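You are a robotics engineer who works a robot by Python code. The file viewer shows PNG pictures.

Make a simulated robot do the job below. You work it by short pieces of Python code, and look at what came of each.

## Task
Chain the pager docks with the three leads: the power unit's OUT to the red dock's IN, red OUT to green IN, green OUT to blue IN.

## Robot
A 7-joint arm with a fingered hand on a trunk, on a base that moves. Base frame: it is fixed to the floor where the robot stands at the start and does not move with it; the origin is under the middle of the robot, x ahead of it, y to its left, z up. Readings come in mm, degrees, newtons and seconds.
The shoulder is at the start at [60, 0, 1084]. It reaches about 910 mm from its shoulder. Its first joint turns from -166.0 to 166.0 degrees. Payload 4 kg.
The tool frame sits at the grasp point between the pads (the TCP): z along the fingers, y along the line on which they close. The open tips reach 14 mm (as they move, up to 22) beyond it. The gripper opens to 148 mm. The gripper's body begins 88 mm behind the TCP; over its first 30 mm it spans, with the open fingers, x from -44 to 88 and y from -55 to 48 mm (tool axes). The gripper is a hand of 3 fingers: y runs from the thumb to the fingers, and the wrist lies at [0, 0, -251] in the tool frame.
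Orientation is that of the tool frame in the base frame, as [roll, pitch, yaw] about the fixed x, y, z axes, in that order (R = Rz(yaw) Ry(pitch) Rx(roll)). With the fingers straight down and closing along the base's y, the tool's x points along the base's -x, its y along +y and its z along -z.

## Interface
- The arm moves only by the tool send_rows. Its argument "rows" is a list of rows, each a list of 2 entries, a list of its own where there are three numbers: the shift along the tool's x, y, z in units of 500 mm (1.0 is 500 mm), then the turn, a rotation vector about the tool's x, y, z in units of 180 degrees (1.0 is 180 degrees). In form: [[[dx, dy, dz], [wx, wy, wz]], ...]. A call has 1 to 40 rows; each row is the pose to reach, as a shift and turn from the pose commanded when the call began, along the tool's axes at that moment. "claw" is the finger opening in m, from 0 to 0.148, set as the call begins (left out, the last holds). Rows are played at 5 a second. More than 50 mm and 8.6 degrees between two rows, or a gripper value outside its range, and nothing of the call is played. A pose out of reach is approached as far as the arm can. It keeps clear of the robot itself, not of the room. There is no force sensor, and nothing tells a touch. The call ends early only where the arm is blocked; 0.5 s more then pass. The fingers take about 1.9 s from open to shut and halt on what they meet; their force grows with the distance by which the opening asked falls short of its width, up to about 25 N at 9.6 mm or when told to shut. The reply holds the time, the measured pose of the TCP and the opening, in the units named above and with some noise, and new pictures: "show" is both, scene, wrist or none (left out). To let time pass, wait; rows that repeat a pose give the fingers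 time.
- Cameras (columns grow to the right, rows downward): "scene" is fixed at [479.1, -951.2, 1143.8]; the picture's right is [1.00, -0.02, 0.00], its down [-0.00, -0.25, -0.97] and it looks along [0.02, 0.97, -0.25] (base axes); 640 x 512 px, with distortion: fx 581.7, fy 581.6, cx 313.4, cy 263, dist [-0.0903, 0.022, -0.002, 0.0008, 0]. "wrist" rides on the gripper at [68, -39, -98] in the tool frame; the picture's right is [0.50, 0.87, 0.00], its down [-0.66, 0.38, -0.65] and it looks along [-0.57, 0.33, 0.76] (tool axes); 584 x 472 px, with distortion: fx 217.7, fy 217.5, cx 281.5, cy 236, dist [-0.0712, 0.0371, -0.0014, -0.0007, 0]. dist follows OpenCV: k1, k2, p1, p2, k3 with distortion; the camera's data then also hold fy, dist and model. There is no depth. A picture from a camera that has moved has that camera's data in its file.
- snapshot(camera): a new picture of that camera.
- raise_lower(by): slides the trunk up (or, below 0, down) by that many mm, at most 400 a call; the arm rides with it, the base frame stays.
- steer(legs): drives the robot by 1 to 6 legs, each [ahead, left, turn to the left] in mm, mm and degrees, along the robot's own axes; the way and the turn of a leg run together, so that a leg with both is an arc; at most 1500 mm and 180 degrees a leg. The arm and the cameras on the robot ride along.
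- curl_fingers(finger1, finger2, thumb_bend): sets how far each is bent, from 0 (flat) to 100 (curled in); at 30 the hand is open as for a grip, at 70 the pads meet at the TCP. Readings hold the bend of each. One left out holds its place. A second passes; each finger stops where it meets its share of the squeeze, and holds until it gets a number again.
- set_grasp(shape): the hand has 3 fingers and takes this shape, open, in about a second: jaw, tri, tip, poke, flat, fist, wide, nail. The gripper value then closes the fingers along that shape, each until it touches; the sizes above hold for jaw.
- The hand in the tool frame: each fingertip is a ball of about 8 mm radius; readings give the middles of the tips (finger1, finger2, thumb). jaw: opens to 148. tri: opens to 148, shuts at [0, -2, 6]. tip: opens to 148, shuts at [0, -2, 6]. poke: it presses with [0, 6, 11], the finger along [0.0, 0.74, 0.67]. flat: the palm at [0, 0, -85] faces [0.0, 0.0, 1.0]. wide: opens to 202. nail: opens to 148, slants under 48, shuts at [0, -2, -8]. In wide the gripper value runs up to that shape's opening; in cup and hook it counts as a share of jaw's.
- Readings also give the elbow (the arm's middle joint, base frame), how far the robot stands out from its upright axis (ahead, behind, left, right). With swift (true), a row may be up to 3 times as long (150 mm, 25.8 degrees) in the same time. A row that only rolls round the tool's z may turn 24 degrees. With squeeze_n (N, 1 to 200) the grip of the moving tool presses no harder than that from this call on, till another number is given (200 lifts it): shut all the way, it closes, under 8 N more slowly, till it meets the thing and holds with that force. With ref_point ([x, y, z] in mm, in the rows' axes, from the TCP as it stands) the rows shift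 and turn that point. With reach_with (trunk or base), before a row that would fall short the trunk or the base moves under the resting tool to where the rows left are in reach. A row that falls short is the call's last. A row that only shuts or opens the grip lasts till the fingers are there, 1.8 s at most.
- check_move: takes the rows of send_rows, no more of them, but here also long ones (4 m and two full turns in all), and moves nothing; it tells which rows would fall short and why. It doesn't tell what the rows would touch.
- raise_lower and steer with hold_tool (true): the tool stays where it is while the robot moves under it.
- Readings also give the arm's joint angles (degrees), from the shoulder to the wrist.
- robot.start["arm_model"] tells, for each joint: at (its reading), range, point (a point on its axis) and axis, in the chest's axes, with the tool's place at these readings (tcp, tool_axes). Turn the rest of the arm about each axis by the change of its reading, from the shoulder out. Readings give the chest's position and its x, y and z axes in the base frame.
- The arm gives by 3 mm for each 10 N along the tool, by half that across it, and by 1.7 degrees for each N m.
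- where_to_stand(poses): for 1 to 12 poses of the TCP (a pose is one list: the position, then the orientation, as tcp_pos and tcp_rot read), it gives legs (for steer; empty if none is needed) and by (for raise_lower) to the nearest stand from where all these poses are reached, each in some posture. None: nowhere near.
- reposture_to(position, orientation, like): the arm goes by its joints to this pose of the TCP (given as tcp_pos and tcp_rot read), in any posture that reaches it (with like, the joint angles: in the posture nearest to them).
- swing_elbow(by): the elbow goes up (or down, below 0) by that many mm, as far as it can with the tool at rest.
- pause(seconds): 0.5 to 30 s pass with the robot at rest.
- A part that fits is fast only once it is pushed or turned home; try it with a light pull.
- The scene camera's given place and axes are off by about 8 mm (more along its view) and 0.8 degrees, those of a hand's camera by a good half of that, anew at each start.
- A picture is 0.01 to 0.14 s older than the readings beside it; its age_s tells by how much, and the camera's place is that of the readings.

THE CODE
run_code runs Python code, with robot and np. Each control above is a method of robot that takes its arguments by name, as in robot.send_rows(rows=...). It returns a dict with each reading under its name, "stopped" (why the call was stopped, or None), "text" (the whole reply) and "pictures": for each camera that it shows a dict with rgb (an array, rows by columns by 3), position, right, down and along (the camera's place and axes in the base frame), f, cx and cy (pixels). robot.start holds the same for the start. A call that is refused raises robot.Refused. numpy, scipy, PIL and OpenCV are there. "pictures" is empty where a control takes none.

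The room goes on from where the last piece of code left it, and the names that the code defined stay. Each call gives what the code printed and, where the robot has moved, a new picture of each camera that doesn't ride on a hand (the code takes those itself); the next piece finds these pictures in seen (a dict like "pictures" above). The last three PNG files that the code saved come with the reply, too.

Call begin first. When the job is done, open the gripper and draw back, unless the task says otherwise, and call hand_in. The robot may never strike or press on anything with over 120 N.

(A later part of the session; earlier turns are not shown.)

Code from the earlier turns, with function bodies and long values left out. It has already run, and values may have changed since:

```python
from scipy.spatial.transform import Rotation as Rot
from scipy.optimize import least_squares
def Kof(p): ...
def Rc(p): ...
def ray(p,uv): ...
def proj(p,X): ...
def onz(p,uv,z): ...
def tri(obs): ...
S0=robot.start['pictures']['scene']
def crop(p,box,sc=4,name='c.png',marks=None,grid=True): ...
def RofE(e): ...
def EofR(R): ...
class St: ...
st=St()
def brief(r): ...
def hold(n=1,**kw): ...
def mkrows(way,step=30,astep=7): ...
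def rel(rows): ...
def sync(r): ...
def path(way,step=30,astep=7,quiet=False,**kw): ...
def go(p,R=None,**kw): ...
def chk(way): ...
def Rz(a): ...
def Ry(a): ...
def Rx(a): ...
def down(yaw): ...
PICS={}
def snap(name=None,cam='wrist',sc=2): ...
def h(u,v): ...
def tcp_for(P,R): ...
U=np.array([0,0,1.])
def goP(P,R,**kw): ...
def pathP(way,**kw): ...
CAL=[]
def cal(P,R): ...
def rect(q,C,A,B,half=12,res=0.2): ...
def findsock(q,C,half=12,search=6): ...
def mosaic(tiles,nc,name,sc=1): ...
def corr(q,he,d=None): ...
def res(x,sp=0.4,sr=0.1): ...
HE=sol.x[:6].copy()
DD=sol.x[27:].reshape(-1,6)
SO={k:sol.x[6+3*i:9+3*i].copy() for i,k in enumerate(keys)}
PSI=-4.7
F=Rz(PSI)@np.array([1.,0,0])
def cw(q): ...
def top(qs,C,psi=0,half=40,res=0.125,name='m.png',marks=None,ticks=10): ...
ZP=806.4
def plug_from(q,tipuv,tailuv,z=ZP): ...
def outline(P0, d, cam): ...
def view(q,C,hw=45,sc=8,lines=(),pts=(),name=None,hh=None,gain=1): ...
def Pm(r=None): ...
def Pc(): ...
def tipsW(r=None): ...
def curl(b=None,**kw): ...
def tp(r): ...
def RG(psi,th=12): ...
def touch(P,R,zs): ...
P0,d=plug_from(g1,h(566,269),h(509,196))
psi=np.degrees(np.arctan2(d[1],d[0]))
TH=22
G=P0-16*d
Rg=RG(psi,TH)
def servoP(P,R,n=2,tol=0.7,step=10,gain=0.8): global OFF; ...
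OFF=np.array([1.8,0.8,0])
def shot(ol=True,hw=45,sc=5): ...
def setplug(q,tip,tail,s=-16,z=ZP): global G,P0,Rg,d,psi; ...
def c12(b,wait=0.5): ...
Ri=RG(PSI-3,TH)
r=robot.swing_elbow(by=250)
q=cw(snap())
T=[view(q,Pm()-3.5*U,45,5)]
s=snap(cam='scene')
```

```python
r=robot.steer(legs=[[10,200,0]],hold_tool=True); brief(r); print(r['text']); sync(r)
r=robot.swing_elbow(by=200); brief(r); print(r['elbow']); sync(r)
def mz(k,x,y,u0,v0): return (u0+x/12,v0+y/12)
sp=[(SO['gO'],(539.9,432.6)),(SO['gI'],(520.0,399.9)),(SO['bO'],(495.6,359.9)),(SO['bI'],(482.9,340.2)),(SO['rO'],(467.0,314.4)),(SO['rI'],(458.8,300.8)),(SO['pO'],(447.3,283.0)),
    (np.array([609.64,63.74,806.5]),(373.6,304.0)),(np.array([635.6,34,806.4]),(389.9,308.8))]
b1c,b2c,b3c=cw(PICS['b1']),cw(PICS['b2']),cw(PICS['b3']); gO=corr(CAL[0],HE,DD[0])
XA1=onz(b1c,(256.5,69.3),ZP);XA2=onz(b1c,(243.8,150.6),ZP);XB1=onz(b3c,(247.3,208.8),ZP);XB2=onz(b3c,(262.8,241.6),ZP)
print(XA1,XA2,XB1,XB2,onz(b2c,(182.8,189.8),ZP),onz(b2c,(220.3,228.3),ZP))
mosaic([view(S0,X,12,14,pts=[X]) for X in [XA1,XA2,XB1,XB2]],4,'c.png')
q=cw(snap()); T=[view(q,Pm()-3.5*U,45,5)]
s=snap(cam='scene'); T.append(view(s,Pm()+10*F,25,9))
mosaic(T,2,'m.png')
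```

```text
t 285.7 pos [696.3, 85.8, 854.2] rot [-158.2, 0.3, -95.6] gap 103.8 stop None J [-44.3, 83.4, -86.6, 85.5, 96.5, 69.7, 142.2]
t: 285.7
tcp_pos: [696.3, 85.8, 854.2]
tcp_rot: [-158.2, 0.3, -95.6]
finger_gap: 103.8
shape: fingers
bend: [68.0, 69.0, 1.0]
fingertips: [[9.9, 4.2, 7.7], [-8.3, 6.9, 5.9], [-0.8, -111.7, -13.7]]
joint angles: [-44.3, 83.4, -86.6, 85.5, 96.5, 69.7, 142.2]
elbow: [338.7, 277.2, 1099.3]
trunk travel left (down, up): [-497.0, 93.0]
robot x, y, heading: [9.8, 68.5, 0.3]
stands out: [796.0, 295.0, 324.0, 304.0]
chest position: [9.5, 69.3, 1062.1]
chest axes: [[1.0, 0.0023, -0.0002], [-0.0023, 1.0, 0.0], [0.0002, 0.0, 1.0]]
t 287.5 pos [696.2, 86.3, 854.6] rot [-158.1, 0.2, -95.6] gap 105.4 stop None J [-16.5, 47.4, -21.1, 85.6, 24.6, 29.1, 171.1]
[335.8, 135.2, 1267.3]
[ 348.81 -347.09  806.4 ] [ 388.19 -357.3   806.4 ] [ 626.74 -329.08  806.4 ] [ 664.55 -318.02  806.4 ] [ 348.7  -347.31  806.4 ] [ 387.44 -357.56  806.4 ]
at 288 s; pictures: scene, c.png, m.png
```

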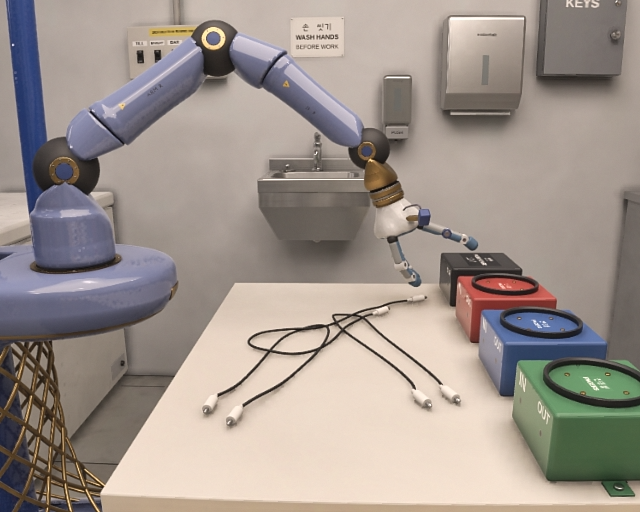

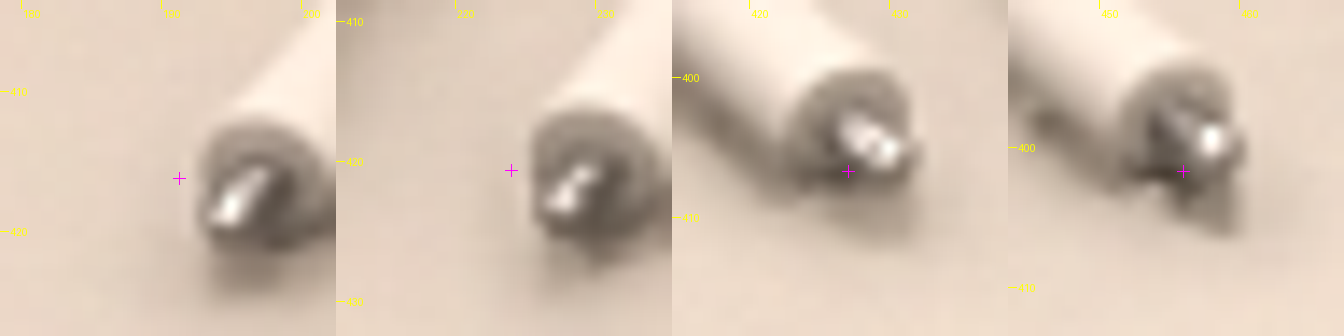

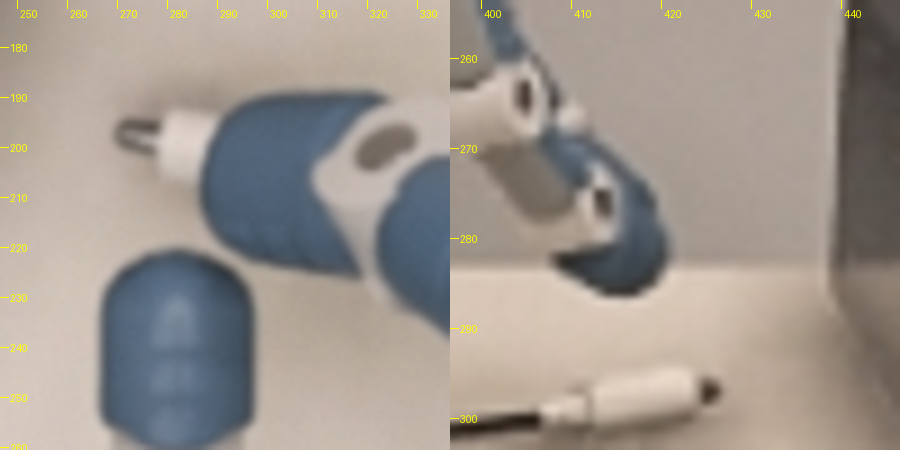

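```python
sp+=[(XA1,(195.2,418.0)),(XA2,(228.0,422.6)),(XB1,(429.6,405.2)),(XB2,(457.8,399.7))]
def corrS(s,x):
    q=dict(s); q['position']=np.array(S0['position'])+x[:3]; q['right'],q['down'],q['along']=(Rc(S0)@Rot.from_rotvec(np.radians(x[3:])).as_matrix()).T; return q
f=lambda x: np.r_[np.concatenate([(proj(corrS(S0,x),X)-np.array(uv))/0.3 for X,uv in sp]),x/np.array([8,12,8,.8,.8,.8])]
ss=least_squares(f,np.zeros(6)); SX=ss.x; print(SX, (f(SX)[:-6]*.3).reshape(-1,2))
cs=lambda s: corrS(s,SX)
hold(1,squeeze_n=200)
curl(finger1=50,finger2=50)
goP((600,80,940),RG(0,10))
def RG(psi,th): return Rz(psi)@Ry(-th)@down(-90)
PT=np.array([0,6.,6.])
go((560,60,960),down(90)); go(st.p,down(180-1e-3) if False else down(90))
r=robot.reposture_to(position=[560,60,960],orientation=list(map(float,EofR(RG(0,20)))),like=[0,35,-10,95,10,35,-10]); brief(r); sync(r)
curl(thumb_bend=100); r=robot.pause(seconds=1.5); print(tp(r))
c12(63); print(tp(st.last)); snap('g1')
s=cs(snap(cam='scene')); view(s,Pm()+40*U,60,7,name='c.png',pts=list(tipsW()))
```

```text
[-10.89  -1.71  -0.83   0.18   0.69   0.51] [[-0.41 -0.39]
 [-0.68 -0.14]
 [ 0.09  0.03]
 [ 0.31 -0.23]
 [ 0.26 -0.22]
 [ 0.04 -0.09]
 [ 0.04 -0.24]
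 [-0.48  0.02]
 [-0.26  0.18]
 [-0.17  0.08]
 [ 0.05 -0.48]
 [ 0.48  0.62]
 [ 0.75  0.85]]
curl [51.0, 51.0, 1.0] [[37.9, 21.7, 6.3], [-38.4, 22.2, 6.3], [-0.8, -111.7, -13.7]] 125.8
at [604.5, 79.5, 948.5] [-169.9, 0.1, -89.7] err [-1.65 -0.5   1.32] 0.33 gap 126.2 J [-25.8, 33.5, -34.4, 92.8, 24.5, 50.5, 163.2]
at [558.6, 61.3, 961.4] [-179.8, 0.3, -89.9] err [-1.4  1.3  1.4] 0.37 gap 126.2 J [-24.5, 32.2, -35.9, 92.1, 21.0, 62.4, 162.9]
at [558.6, 61.3, 961.3] [-179.9, 0.3, -89.9] err [-1.4  1.3  1.3] 0.33 gap 126.2 J [-24.5, 32.3, -35.9, 92.0, 21.0, 62.5, 162.9]
t 295.6 pos [560.4, 61.2, 959.9] rot [159.9, 0.0, 89.9] gap 126.2 stop None J [-7.3, 17.0, -10.1, 113.0, 7.3, 30.4, -7.3]
curl [50.0, 50.0, 64.0] [[38.9, 22.1, 5.7], [-38.8, 21.7, 5.5], [-0.5, -23.7, 7.9]] 45.5
[50.0, 50.0, 100.0] [[38.9, 22.1, 5.7], [-38.8, 21.7, 5.5], [-0.3, 27.9, -41.3]] gap 46.6
c 63 [63.0, 63.0, 100.0] [[19.0, 10.2, 6.5], [-18.7, 11.3, 5.7]] [957.11 958.18]
[63.0, 63.0, 100.0] [[19.0, 10.2, 6.5], [-18.7, 11.3, 5.7], [0.0, 28.4, -38.1]] gap 36.4
at 300 s; pictures: scene, g1.png, c.png
```

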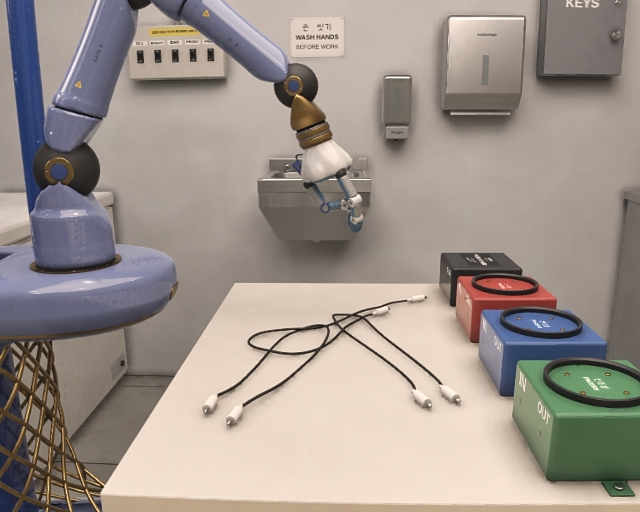

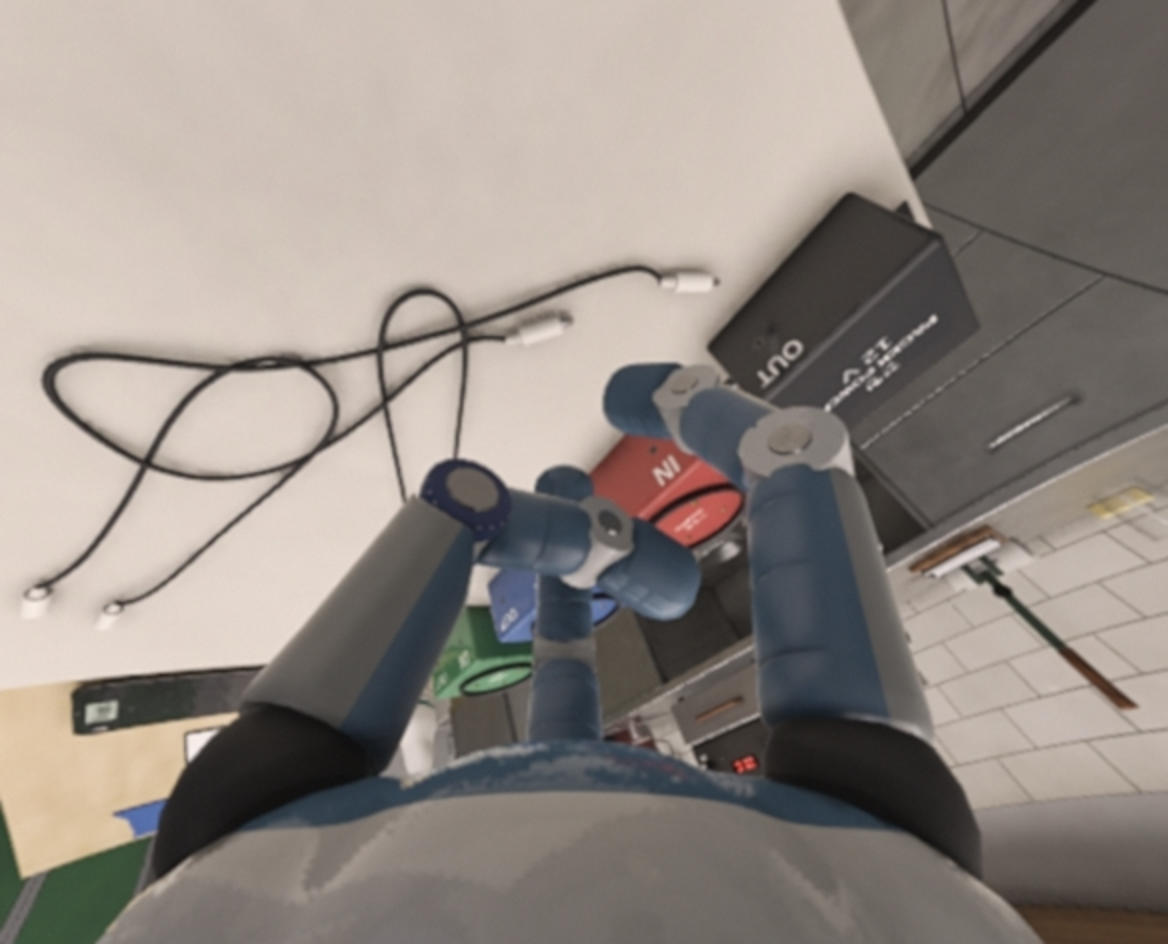

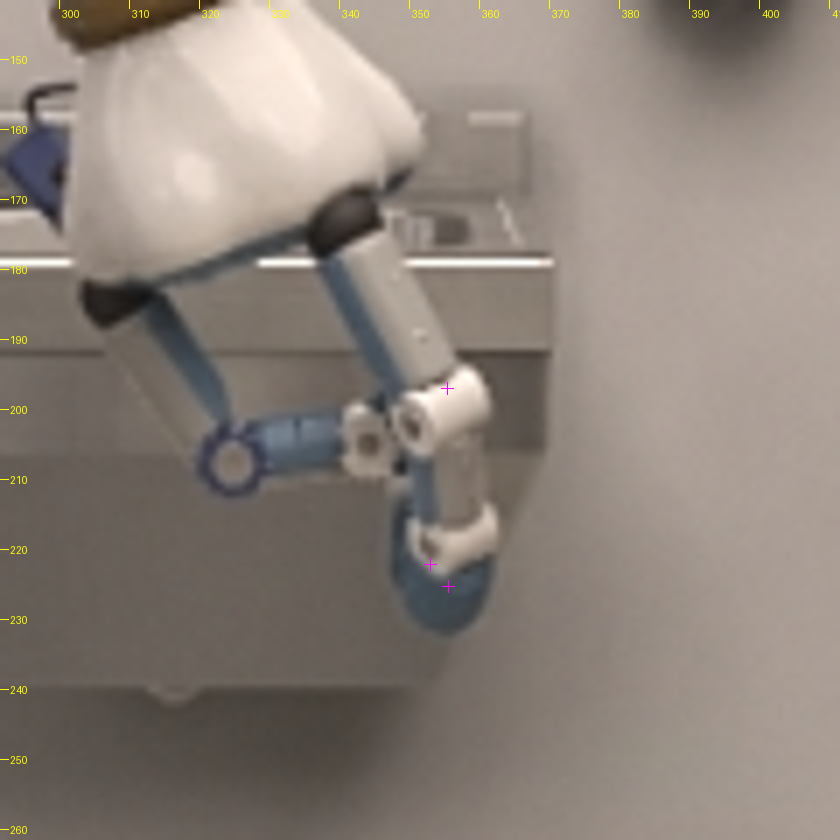

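```python
TH=22
g1=cw(PICS['g1']); setplug(g1,h(714,282),h(662,283))
OFF=np.zeros(3)
goP(G+60*U-20*F,Rg)
print(servoP(G+22*U,Rg,2),OFF); hold(1)
q=cw(snap('f1')); view(q,G,50,8,outline(P0,d,q['position']),name='c.png')
```

```text
len 39.692799541858925
plug [709.1   96.64 806.4 ] 24.4
at [663.8, 88.1, 869.0] [158.3, 0.1, 114.1] err [-3.67 -0.36 -0.72] 0.41 gap 36.0 J [4.6, 40.9, 3.4, 91.5, 14.9, 28.8, -38.4]
[-1.03 -0.19  0.17] [0.66 0.15 1.14]
at 303 s; pictures: scene, f1.png, c.png
```

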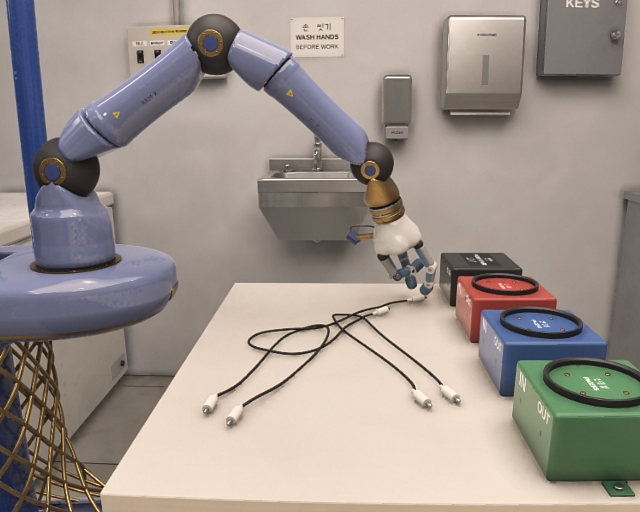

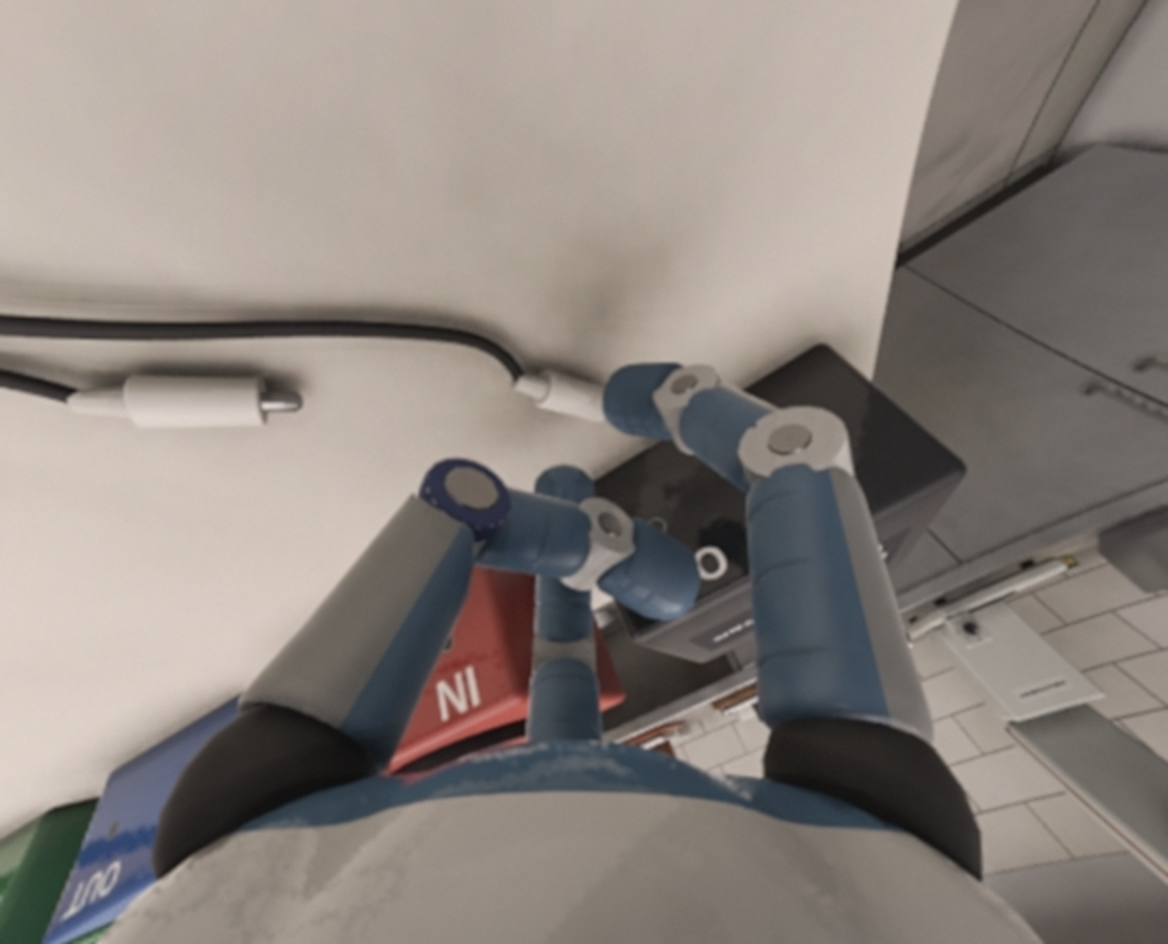

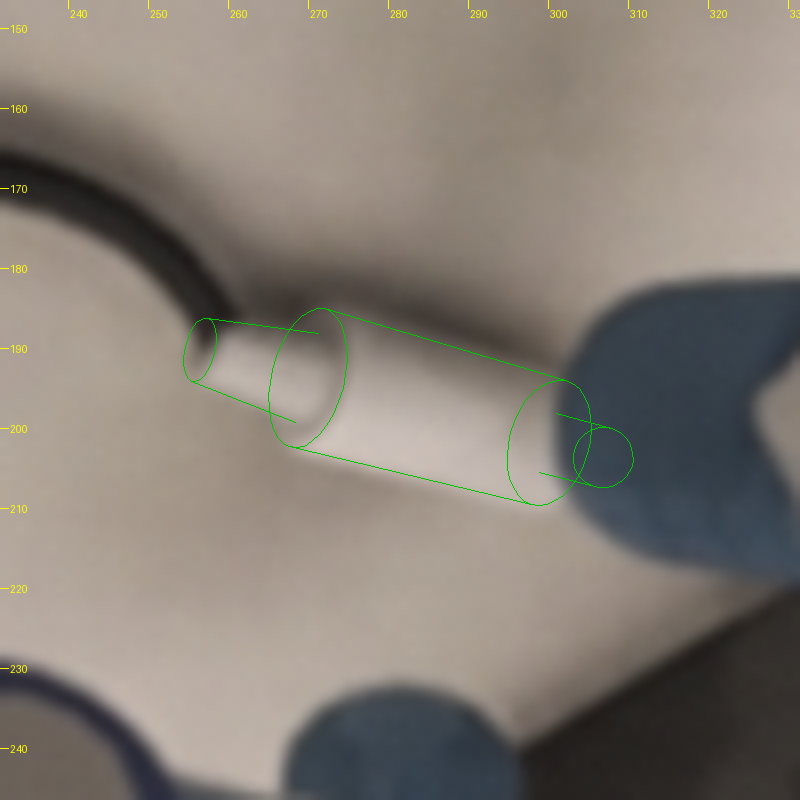

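```python
print(servoP(G+8*U,Rg,3),OFF)
c12(65)
goP(G+OFF+2.8*U,Rg,quiet=True); print(Pm()-G,tipsW()[:2])
T=[];shot()
for b in [67,68,69,70]:
    c12(b); print(Pm()-G); shot()
for dz in [8,18]:
    r=goP(G+OFF+dz*U,Rg,step=4); print(tp(r)); shot(False)
r=robot.pause(seconds=2); print(tp(r)); shot(False)
s=cs(snap(cam='scene')); T.append(view(s,Pm(),25,9,pts=list(tipsW()[:2])))
mosaic(T,3,'m.png')
```

```text
[1.07 0.41 1.27] [1.9  0.45 0.95]
c 65 [65.0, 65.0, 100.0] [[14.0, 8.3, 6.3], [-14.5, 9.3, 5.8]] [815.93 816.81]
[ 0.67 -0.69  2.47] [[691.38 103.01 809.43]
 [703.97  77.43 810.31]]
c 67 [68.0, 67.0, 100.0] [[11.6, 6.2, 5.5], [-12.0, 6.0, 5.9]] [809.69 809.28]
[ 0.87 -0.69  2.77]
c 68 [67.0, 68.0, 100.0] [[11.7, 6.8, 7.6], [-10.0, 5.6, 7.4]] [809.66 809.47]
[ 0.88 -1.29  4.48]
c 69 [68.0, 67.0, 100.0] [[9.9, 4.2, 6.8], [-11.0, 5.1, 7.0]] [809.94 810.13]
[ 1.27 -0.19  4.97]
c 70 [67.0, 68.0, 100.0] [[10.9, 5.6, 7.1], [-9.4, 5.3, 7.3]] [810.06 809.84]
[ 0.98 -0.39  4.87]
at [689.3, 86.3, 818.7] [158.2, 0.1, 114.7] err [-0.01 -0.98  0.03] 0.41 gap 39.6 J [5.3, 49.5, 4.4, 85.4, 14.6, 26.4, -39.6]
[68.0, 68.0, 100.0] [[10.9, 5.6, 7.1], [-9.4, 5.3, 7.3], [0.6, 26.7, -40.6]] gap 39.6
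at [688.8, 85.7, 829.2] [158.2, 0.1, 114.7] err [-0.51 -1.58  0.53] 0.41 gap 39.6 J [5.3, 48.3, 4.2, 85.6, 14.5, 27.4, -39.3]
[68.0, 68.0, 100.0] [[10.9, 5.6, 7.1], [-9.4, 5.3, 7.3], [0.6, 26.7, -40.6]] gap 39.6
[68.0, 68.0, 100.0] [[10.9, 5.6, 7.1], [-9.4, 5.3, 7.3], [0.6, 26.7, -40.6]] gap 39.6
at 317 s; pictures: scene, m.png
```

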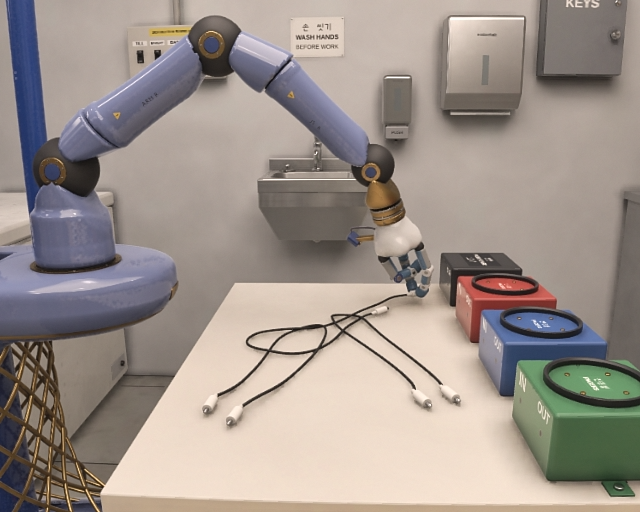

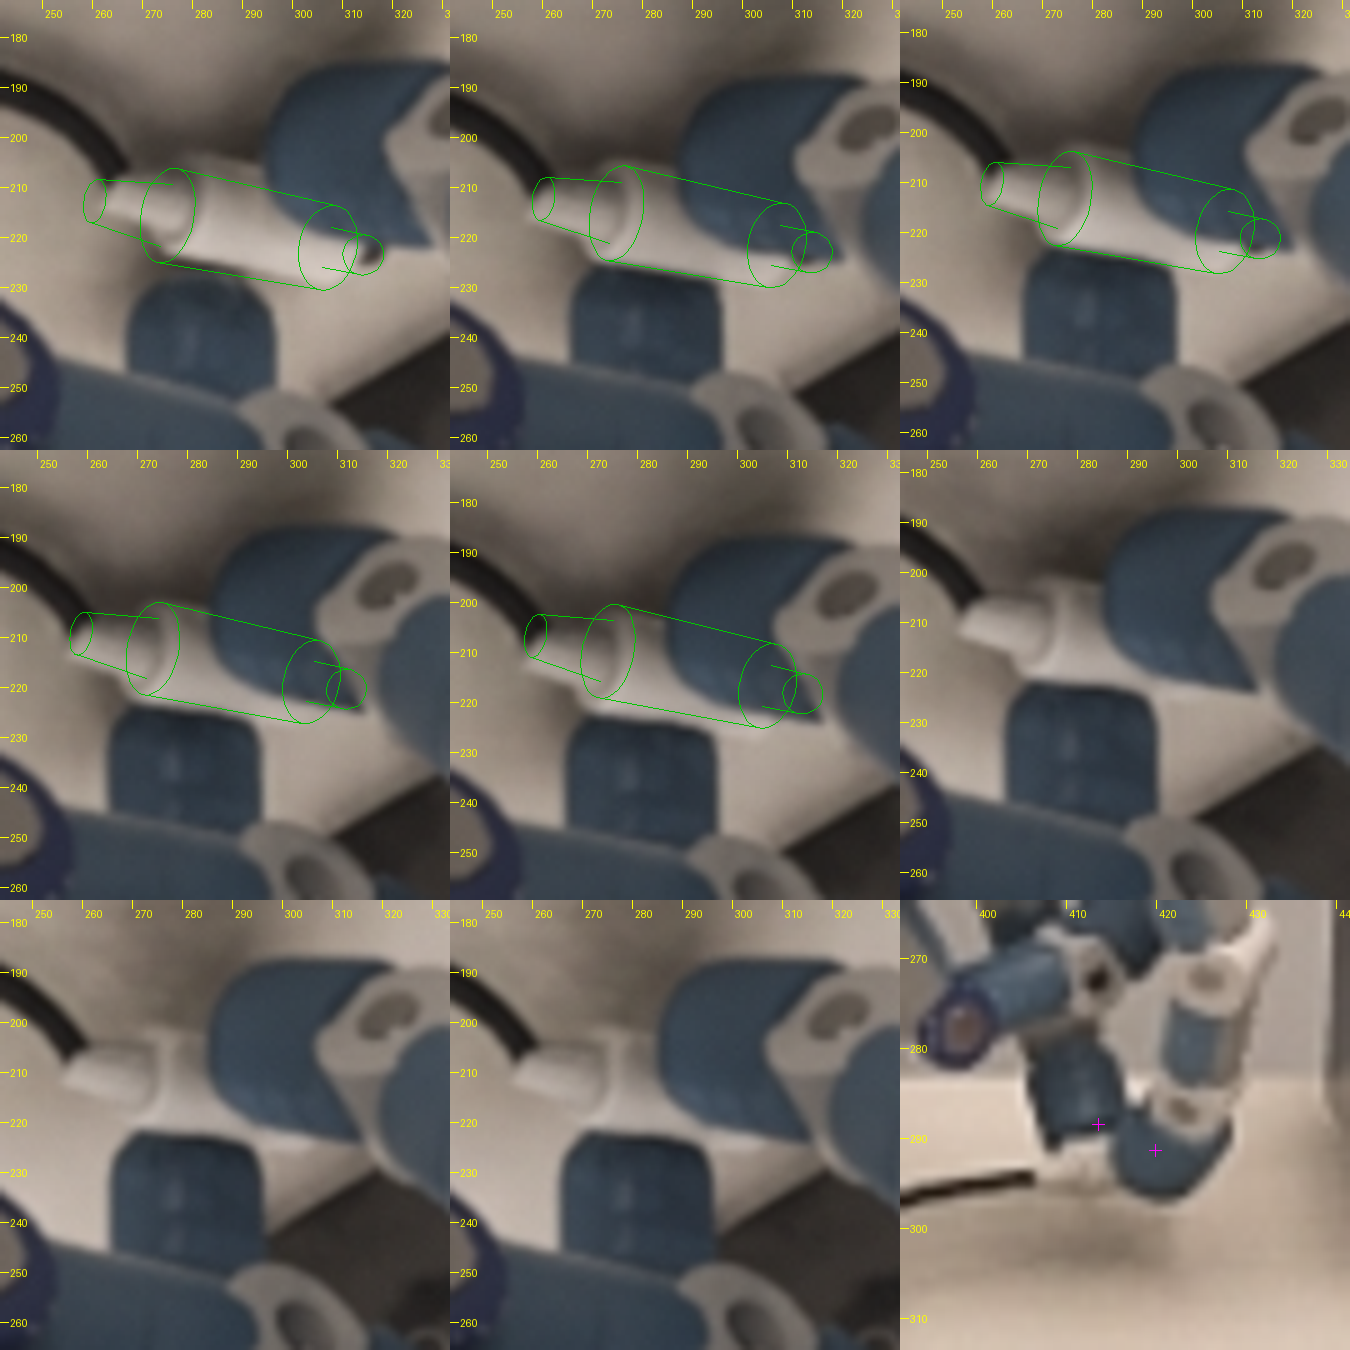

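```python
T=[]
goP((715,185,822),RG(25,TH),step=10); print(tp(st.last)); shot(False)
goP((695,95,835),RG(5,TH),step=10,astep=3); print(tp(st.last)); shot(False)
Ri=RG(PSI,TH)
goP(SO['pO']-45*F+3.5*U+OFF,Ri,step=6,astep=3); print(tp(st.last)); hold(1); shot(False)
q=cw(snap('f1'))
s=cs(snap(cam='scene')); view(s,Pm()+10*F,25,16,pts=list(tipsW()[:2])+[SO['pO']],name='c.png')
mosaic(T,3,'m.png')
```

```text
at [706.0, 180.6, 825.1] [158.2, 0.0, 115.1] err [-1.92 -1.1  -0.22] 0.22 gap 36.5 J [-7.4, 52.1, 0.0, 78.4, 13.1, 29.3, -28.0]
[70.0, 70.0, 100.0] [[7.6, 3.7, 6.2], [-7.6, 4.7, 6.3], [-0.2, 27.5, -38.8]] gap 36.5
at [687.7, 93.7, 838.3] [158.1, 0.1, 95.1] err [ 0.48 -0.62 -0.02] 0.17 gap 38.4 J [-7.3, 46.2, -8.3, 88.3, 16.1, 24.7, -15.7]
[70.0, 70.0, 100.0] [[7.6, 3.7, 6.2], [-7.6, 4.7, 6.3], [0.1, 28.4, -41.0]] gap 38.4
at [702.1, 90.7, 845.7] [158.1, 0.0, 85.4] err [ 0.24 -0.4  -0.51] 0.14 gap 36.7 J [-13.0, 48.2, -15.3, 84.1, 17.0, 27.8, -4.1]
[70.0, 70.0, 100.0] [[7.6, 3.7, 6.2], [-7.6, 4.7, 6.3], [0.0, 28.3, -39.0]] gap 36.7
at 324 s; pictures: scene, f1.png, c.png, m.png
```

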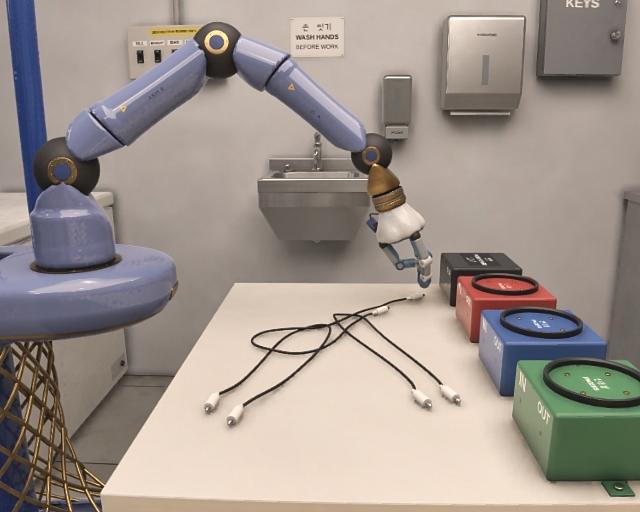

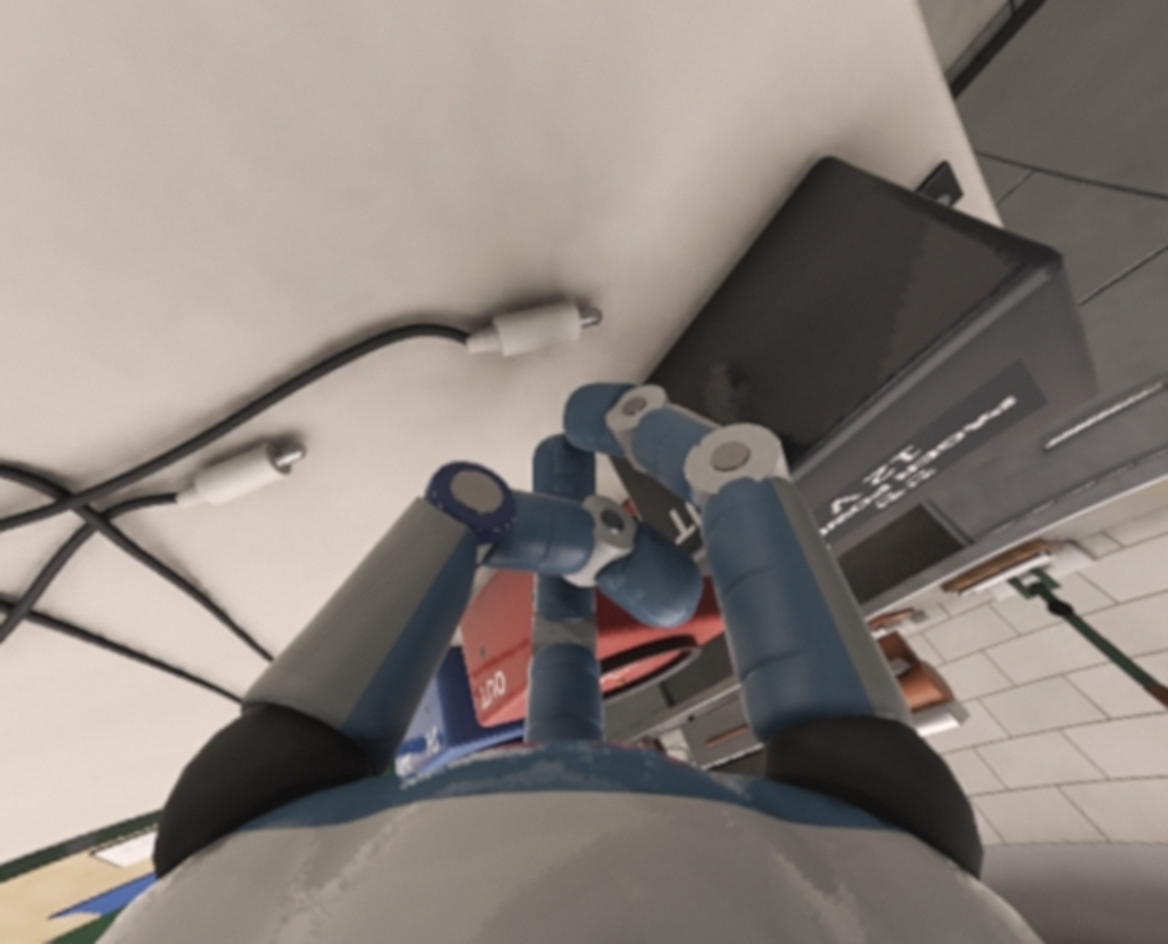

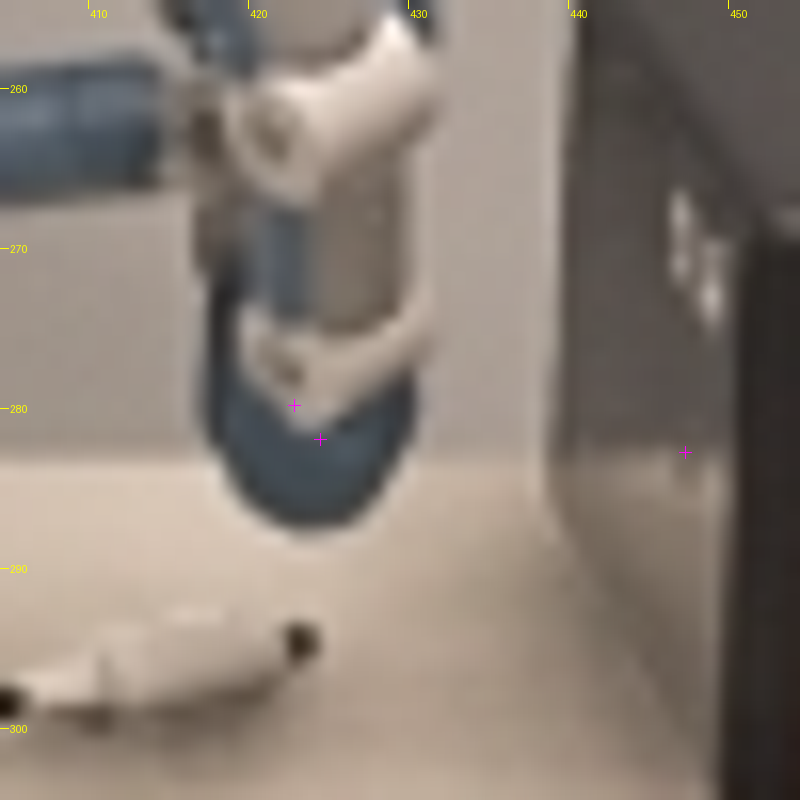

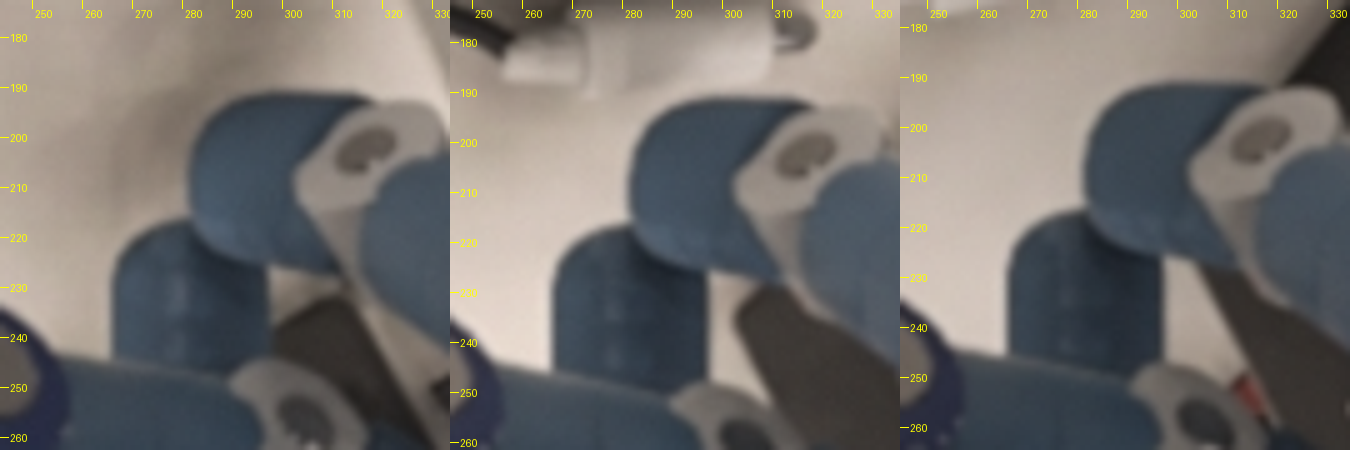

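```python
TH=15
setplug(q,h(593,317),h(468,343),s=-17)
c12(62)
goP(G+45*U-10*d,Rg,step=15)
print(servoP(G+14*U,Rg,2),OFF); hold(1)
q=cw(snap('f1',sc=0)); view(q,G,50,8,outline(P0,d,q['position']),name='c.png')
```

```text
len 41.70282977656664
plug [708.19 112.06 806.4 ] 27.9
c 62 [62.0, 62.0, 100.0] [[19.6, 11.2, 6.8], [-18.6, 10.7, 6.4]] [843.87 844.05]
at [677.0, 96.0, 856.2] [165.0, 0.0, 118.1] err [-0.83  0.01  0.56] 0.19 gap 36.8 J [0.7, 47.0, 0.1, 80.3, 11.1, 40.0, -36.4]
[-0.17  0.55 -0.43] [1.01 1.53 0.26]
at 329 s; pictures: scene, c.png
```

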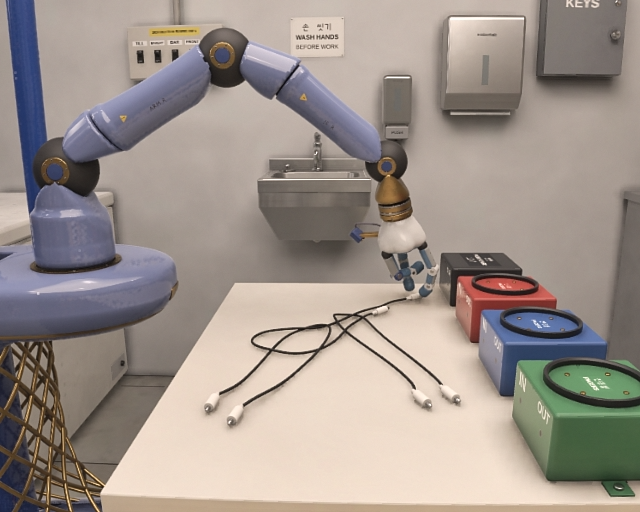

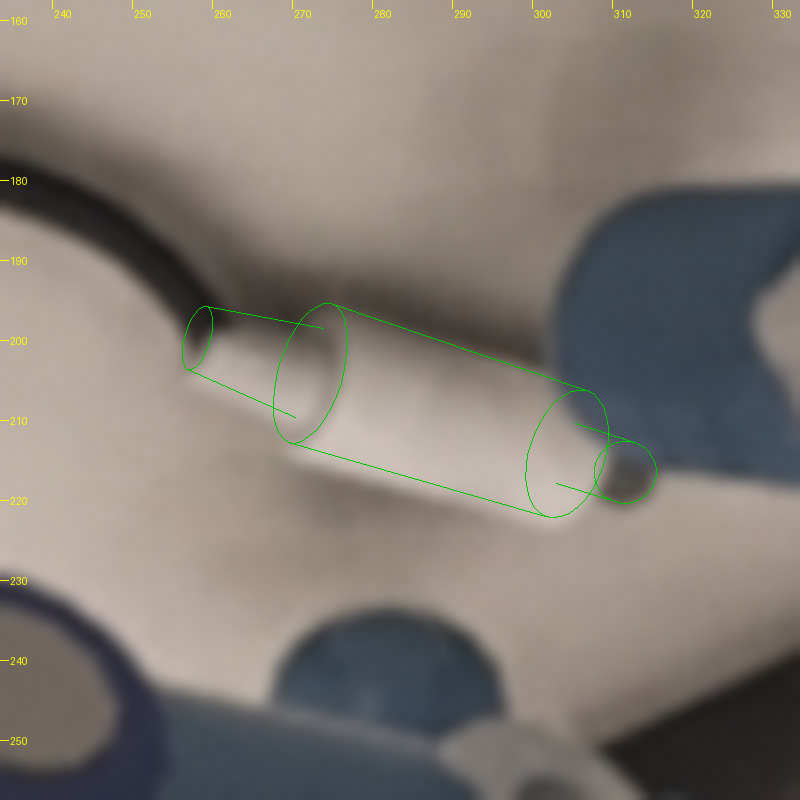

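```python
def lat(r=None):
    r=r or st.last; a,b=np.array(r['fingertips'][:2]); return 'half %.1f lat %.1f %.1f z %.1f %.1f'%((a[0]-b[0])/2,.866*a[1]-.5*a[0],.866*b[1]+.5*b[0],a[2],b[2])
G=G-0.5*Rz(psi)@np.array([0,1.,0])
print(servoP(G+8*U,Rg,2),OFF)
c12(65)
goP(G+OFF+2.8*U,Rg,quiet=True); print(Pm()-G,tipsW()[:2])
T=[];shot()
for b in [67.5,69.5]:
    c12(b); print(lat(),Pm()-G); shot()
r=goP(G+OFF+7*U,Rg,step=2); print(lat()); shot(False)
for b in [70,71,73,76]:
    c12(b); print(lat()); shot(False)
r=robot.pause(seconds=2); st.last=r; print(lat()); shot(False)
mosaic(T,3,'m.png')
```

```text
[ 0.39 -0.11 -0.43] [1.01 1.53 0.26]
c 65 [65.0, 65.0, 100.0] [[14.6, 9.5, 5.2], [-15.0, 9.3, 6.6]] [815.68 814.22]
[0.29 0.49 3.77] [[689.64 118.54 811.88]
 [703.68  92.48 810.42]]
c 67.5 [67.0, 65.0, 100.0] [[8.6, 9.7, 6.8], [-14.3, 5.9, 5.9]] [809.98 809.82]
half 11.4 lat 4.1 -2.0 z 6.8 5.9 [0.19 0.89 3.37]
c 69.5 [64.0, 66.0, 100.0] [[10.9, 14.6, 8.0], [-9.8, 8.1, 7.4]] [811.25 810.13]
half 10.4 lat 7.2 2.1 z 8.0 7.4 [1.22 0.19 4.51]
at [686.9, 99.9, 816.4] [164.9, 0.1, 118.0] err [-1.01 -1.86 -1.51] 0.17 gap 35.6 J [0.4, 52.3, 0.4, 77.5, 11.1, 37.3, -36.1]
half 10.9 lat 5.0 3.4 z 8.3 9.4
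c 70 [68.0, 68.0, 100.0] [[10.5, 4.1, 6.8], [-9.4, 3.2, 7.3]] [813.68 813.  ]
half 9.9 lat -1.7 -1.9 z 6.8 7.3
c 71 [68.0, 69.0, 100.0] [[11.2, 4.4, 7.3], [-8.1, 4.6, 6.2]] [812.79 813.9 ]
half 9.6 lat -1.8 -0.1 z 7.3 6.2
c 73 [68.0, 72.0, 100.0] [[13.1, -1.0, 5.0], [-0.8, 8.2, 2.7]] [814.11 818.73]
half 7.0 lat -7.4 6.7 z 5.0 2.7
c 76 [75.0, 79.0, 100.0] [[-4.3, 6.2, 0.1], [4.5, -7.6, -6.0]] [819.42 821.71]
half -4.4 lat 7.5 -4.3 z 0.1 -6.0
half -4.4 lat 7.5 -4.3 z 0.1 -6.0
at 346 s; pictures: scene, m.png
```

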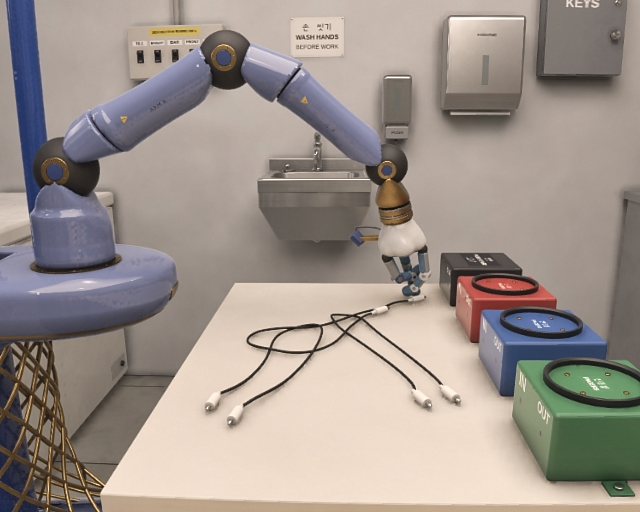

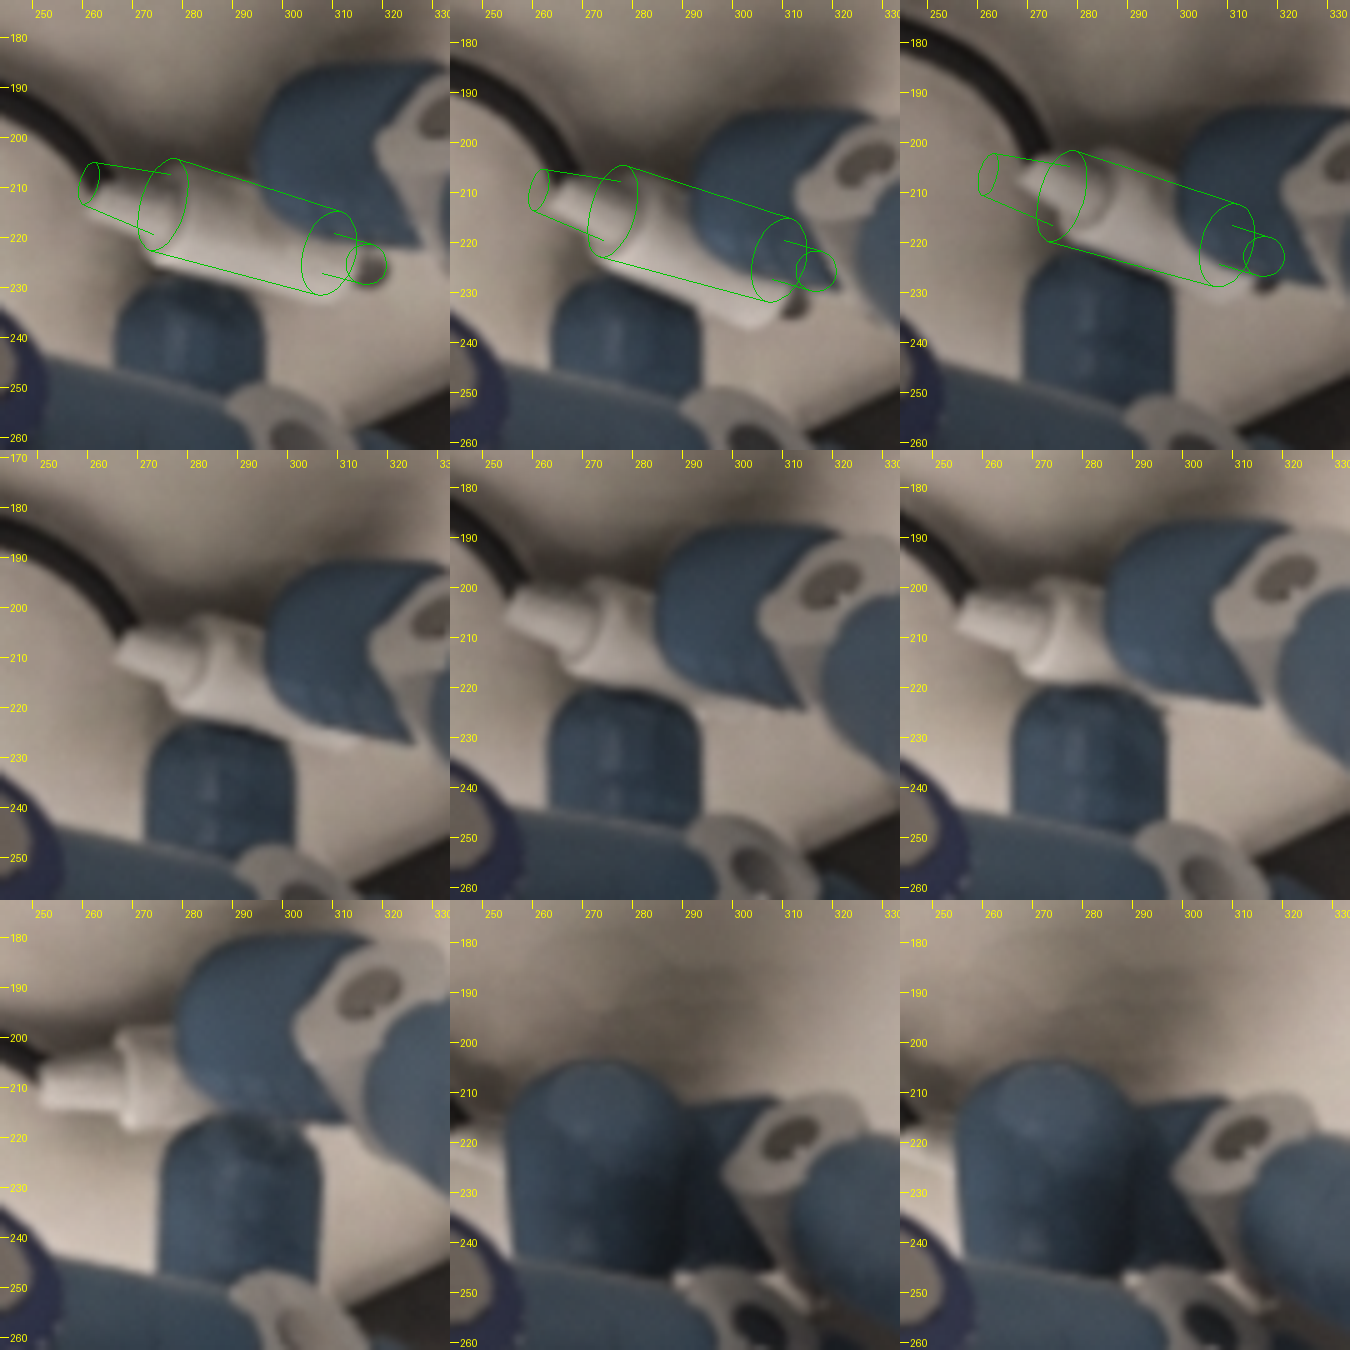

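```python
goP(G+OFF+25*U,Rg,step=8)
c12(52); c12(48)
goP(G+60*U-30*d,RG(psi,5))
r=robot.set_grasp(shape='nail'); r=hold(3,claw=0.04); r=robot.pause(seconds=1); st.last=r; print(tp(r))
go((680,105,850),down(20)); hold(1)
q=cw(snap('f1'))
```

```text
at [687.7, 100.6, 834.8] [164.9, 0.1, 118.0] err [-0.21 -1.16 -1.11] 0.17 gap 30.3 J [0.1, 50.6, 0.2, 77.4, 10.9, 39.2, -35.5]
c 52 [52.0, 52.0, 100.0] [[35.2, 21.6, 6.1], [-36.2, 21.4, 5.9]] [834.44 834.58]
c 48 [48.0, 48.0, 100.0] [[42.4, 24.0, 6.3], [-42.1, 24.0, 6.2]] [834.87 834.97]
at [658.5, 86.0, 873.2] [175.1, -0.1, 118.1] err [-2.64 -0.58  1.35] 0.24 gap 46.0 J [-4.1, 48.4, -6.1, 73.2, 8.6, 54.6, -32.5]
[63.0, 63.0, 52.0] [[23.9, 13.9, -8.3], [-23.9, 13.5, -8.4], [-0.2, -27.5, -7.8]] gap 39.3
at [678.9, 104.1, 851.3] [179.8, -0.1, -159.9] err [-1.1 -0.9  1.3] 0.24 gap 39.3 J [2.0, 58.3, 10.7, 58.4, -10.0, 64.2, -101.9]
at 359 s; pictures: scene, f1.png
```

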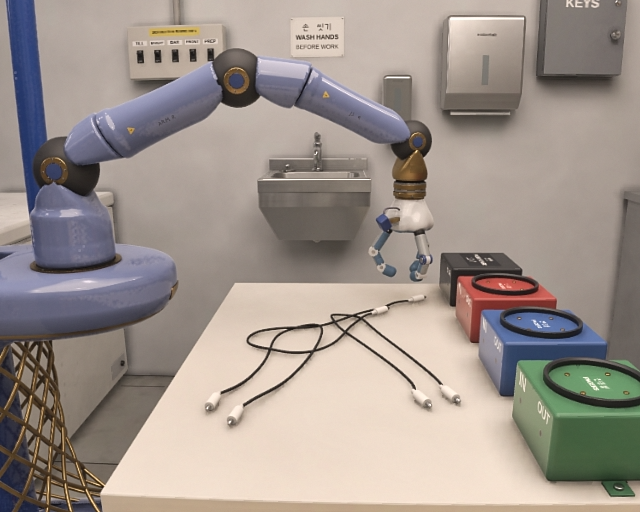

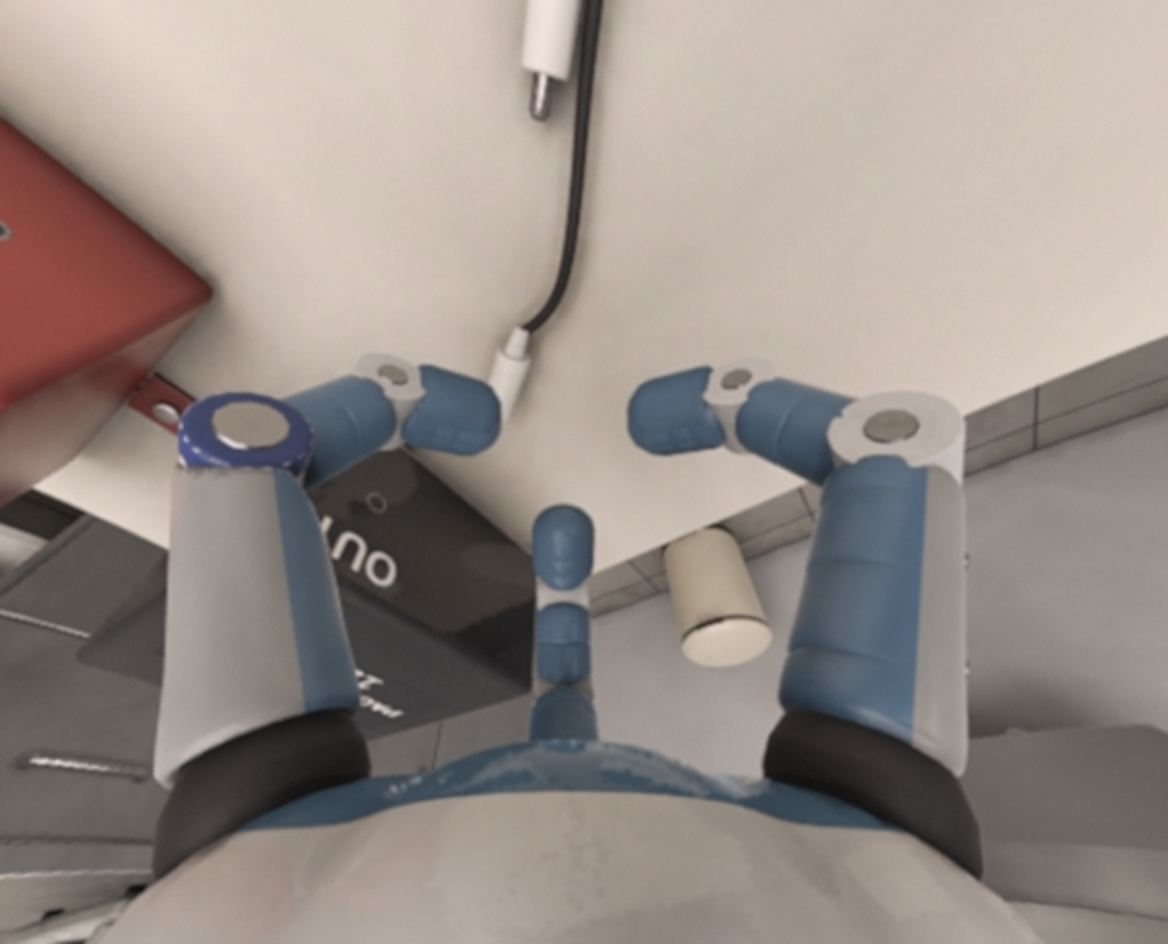

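```python
go((694,98,835),down(25)); hold(1)
q=cw(snap('f1',sc=0)); view(q,G,60,7,outline(P0,d,q['position']),name='c.png')
```

```text
at [693.5, 96.6, 834.9] [179.9, -0.1, -155.1] err [-0.5 -1.4 -0.1] 0.17 gap 39.3 J [2.6, 62.9, 11.5, 51.9, -11.1, 66.3, -107.5]
at 360 s; pictures: scene, c.png
```

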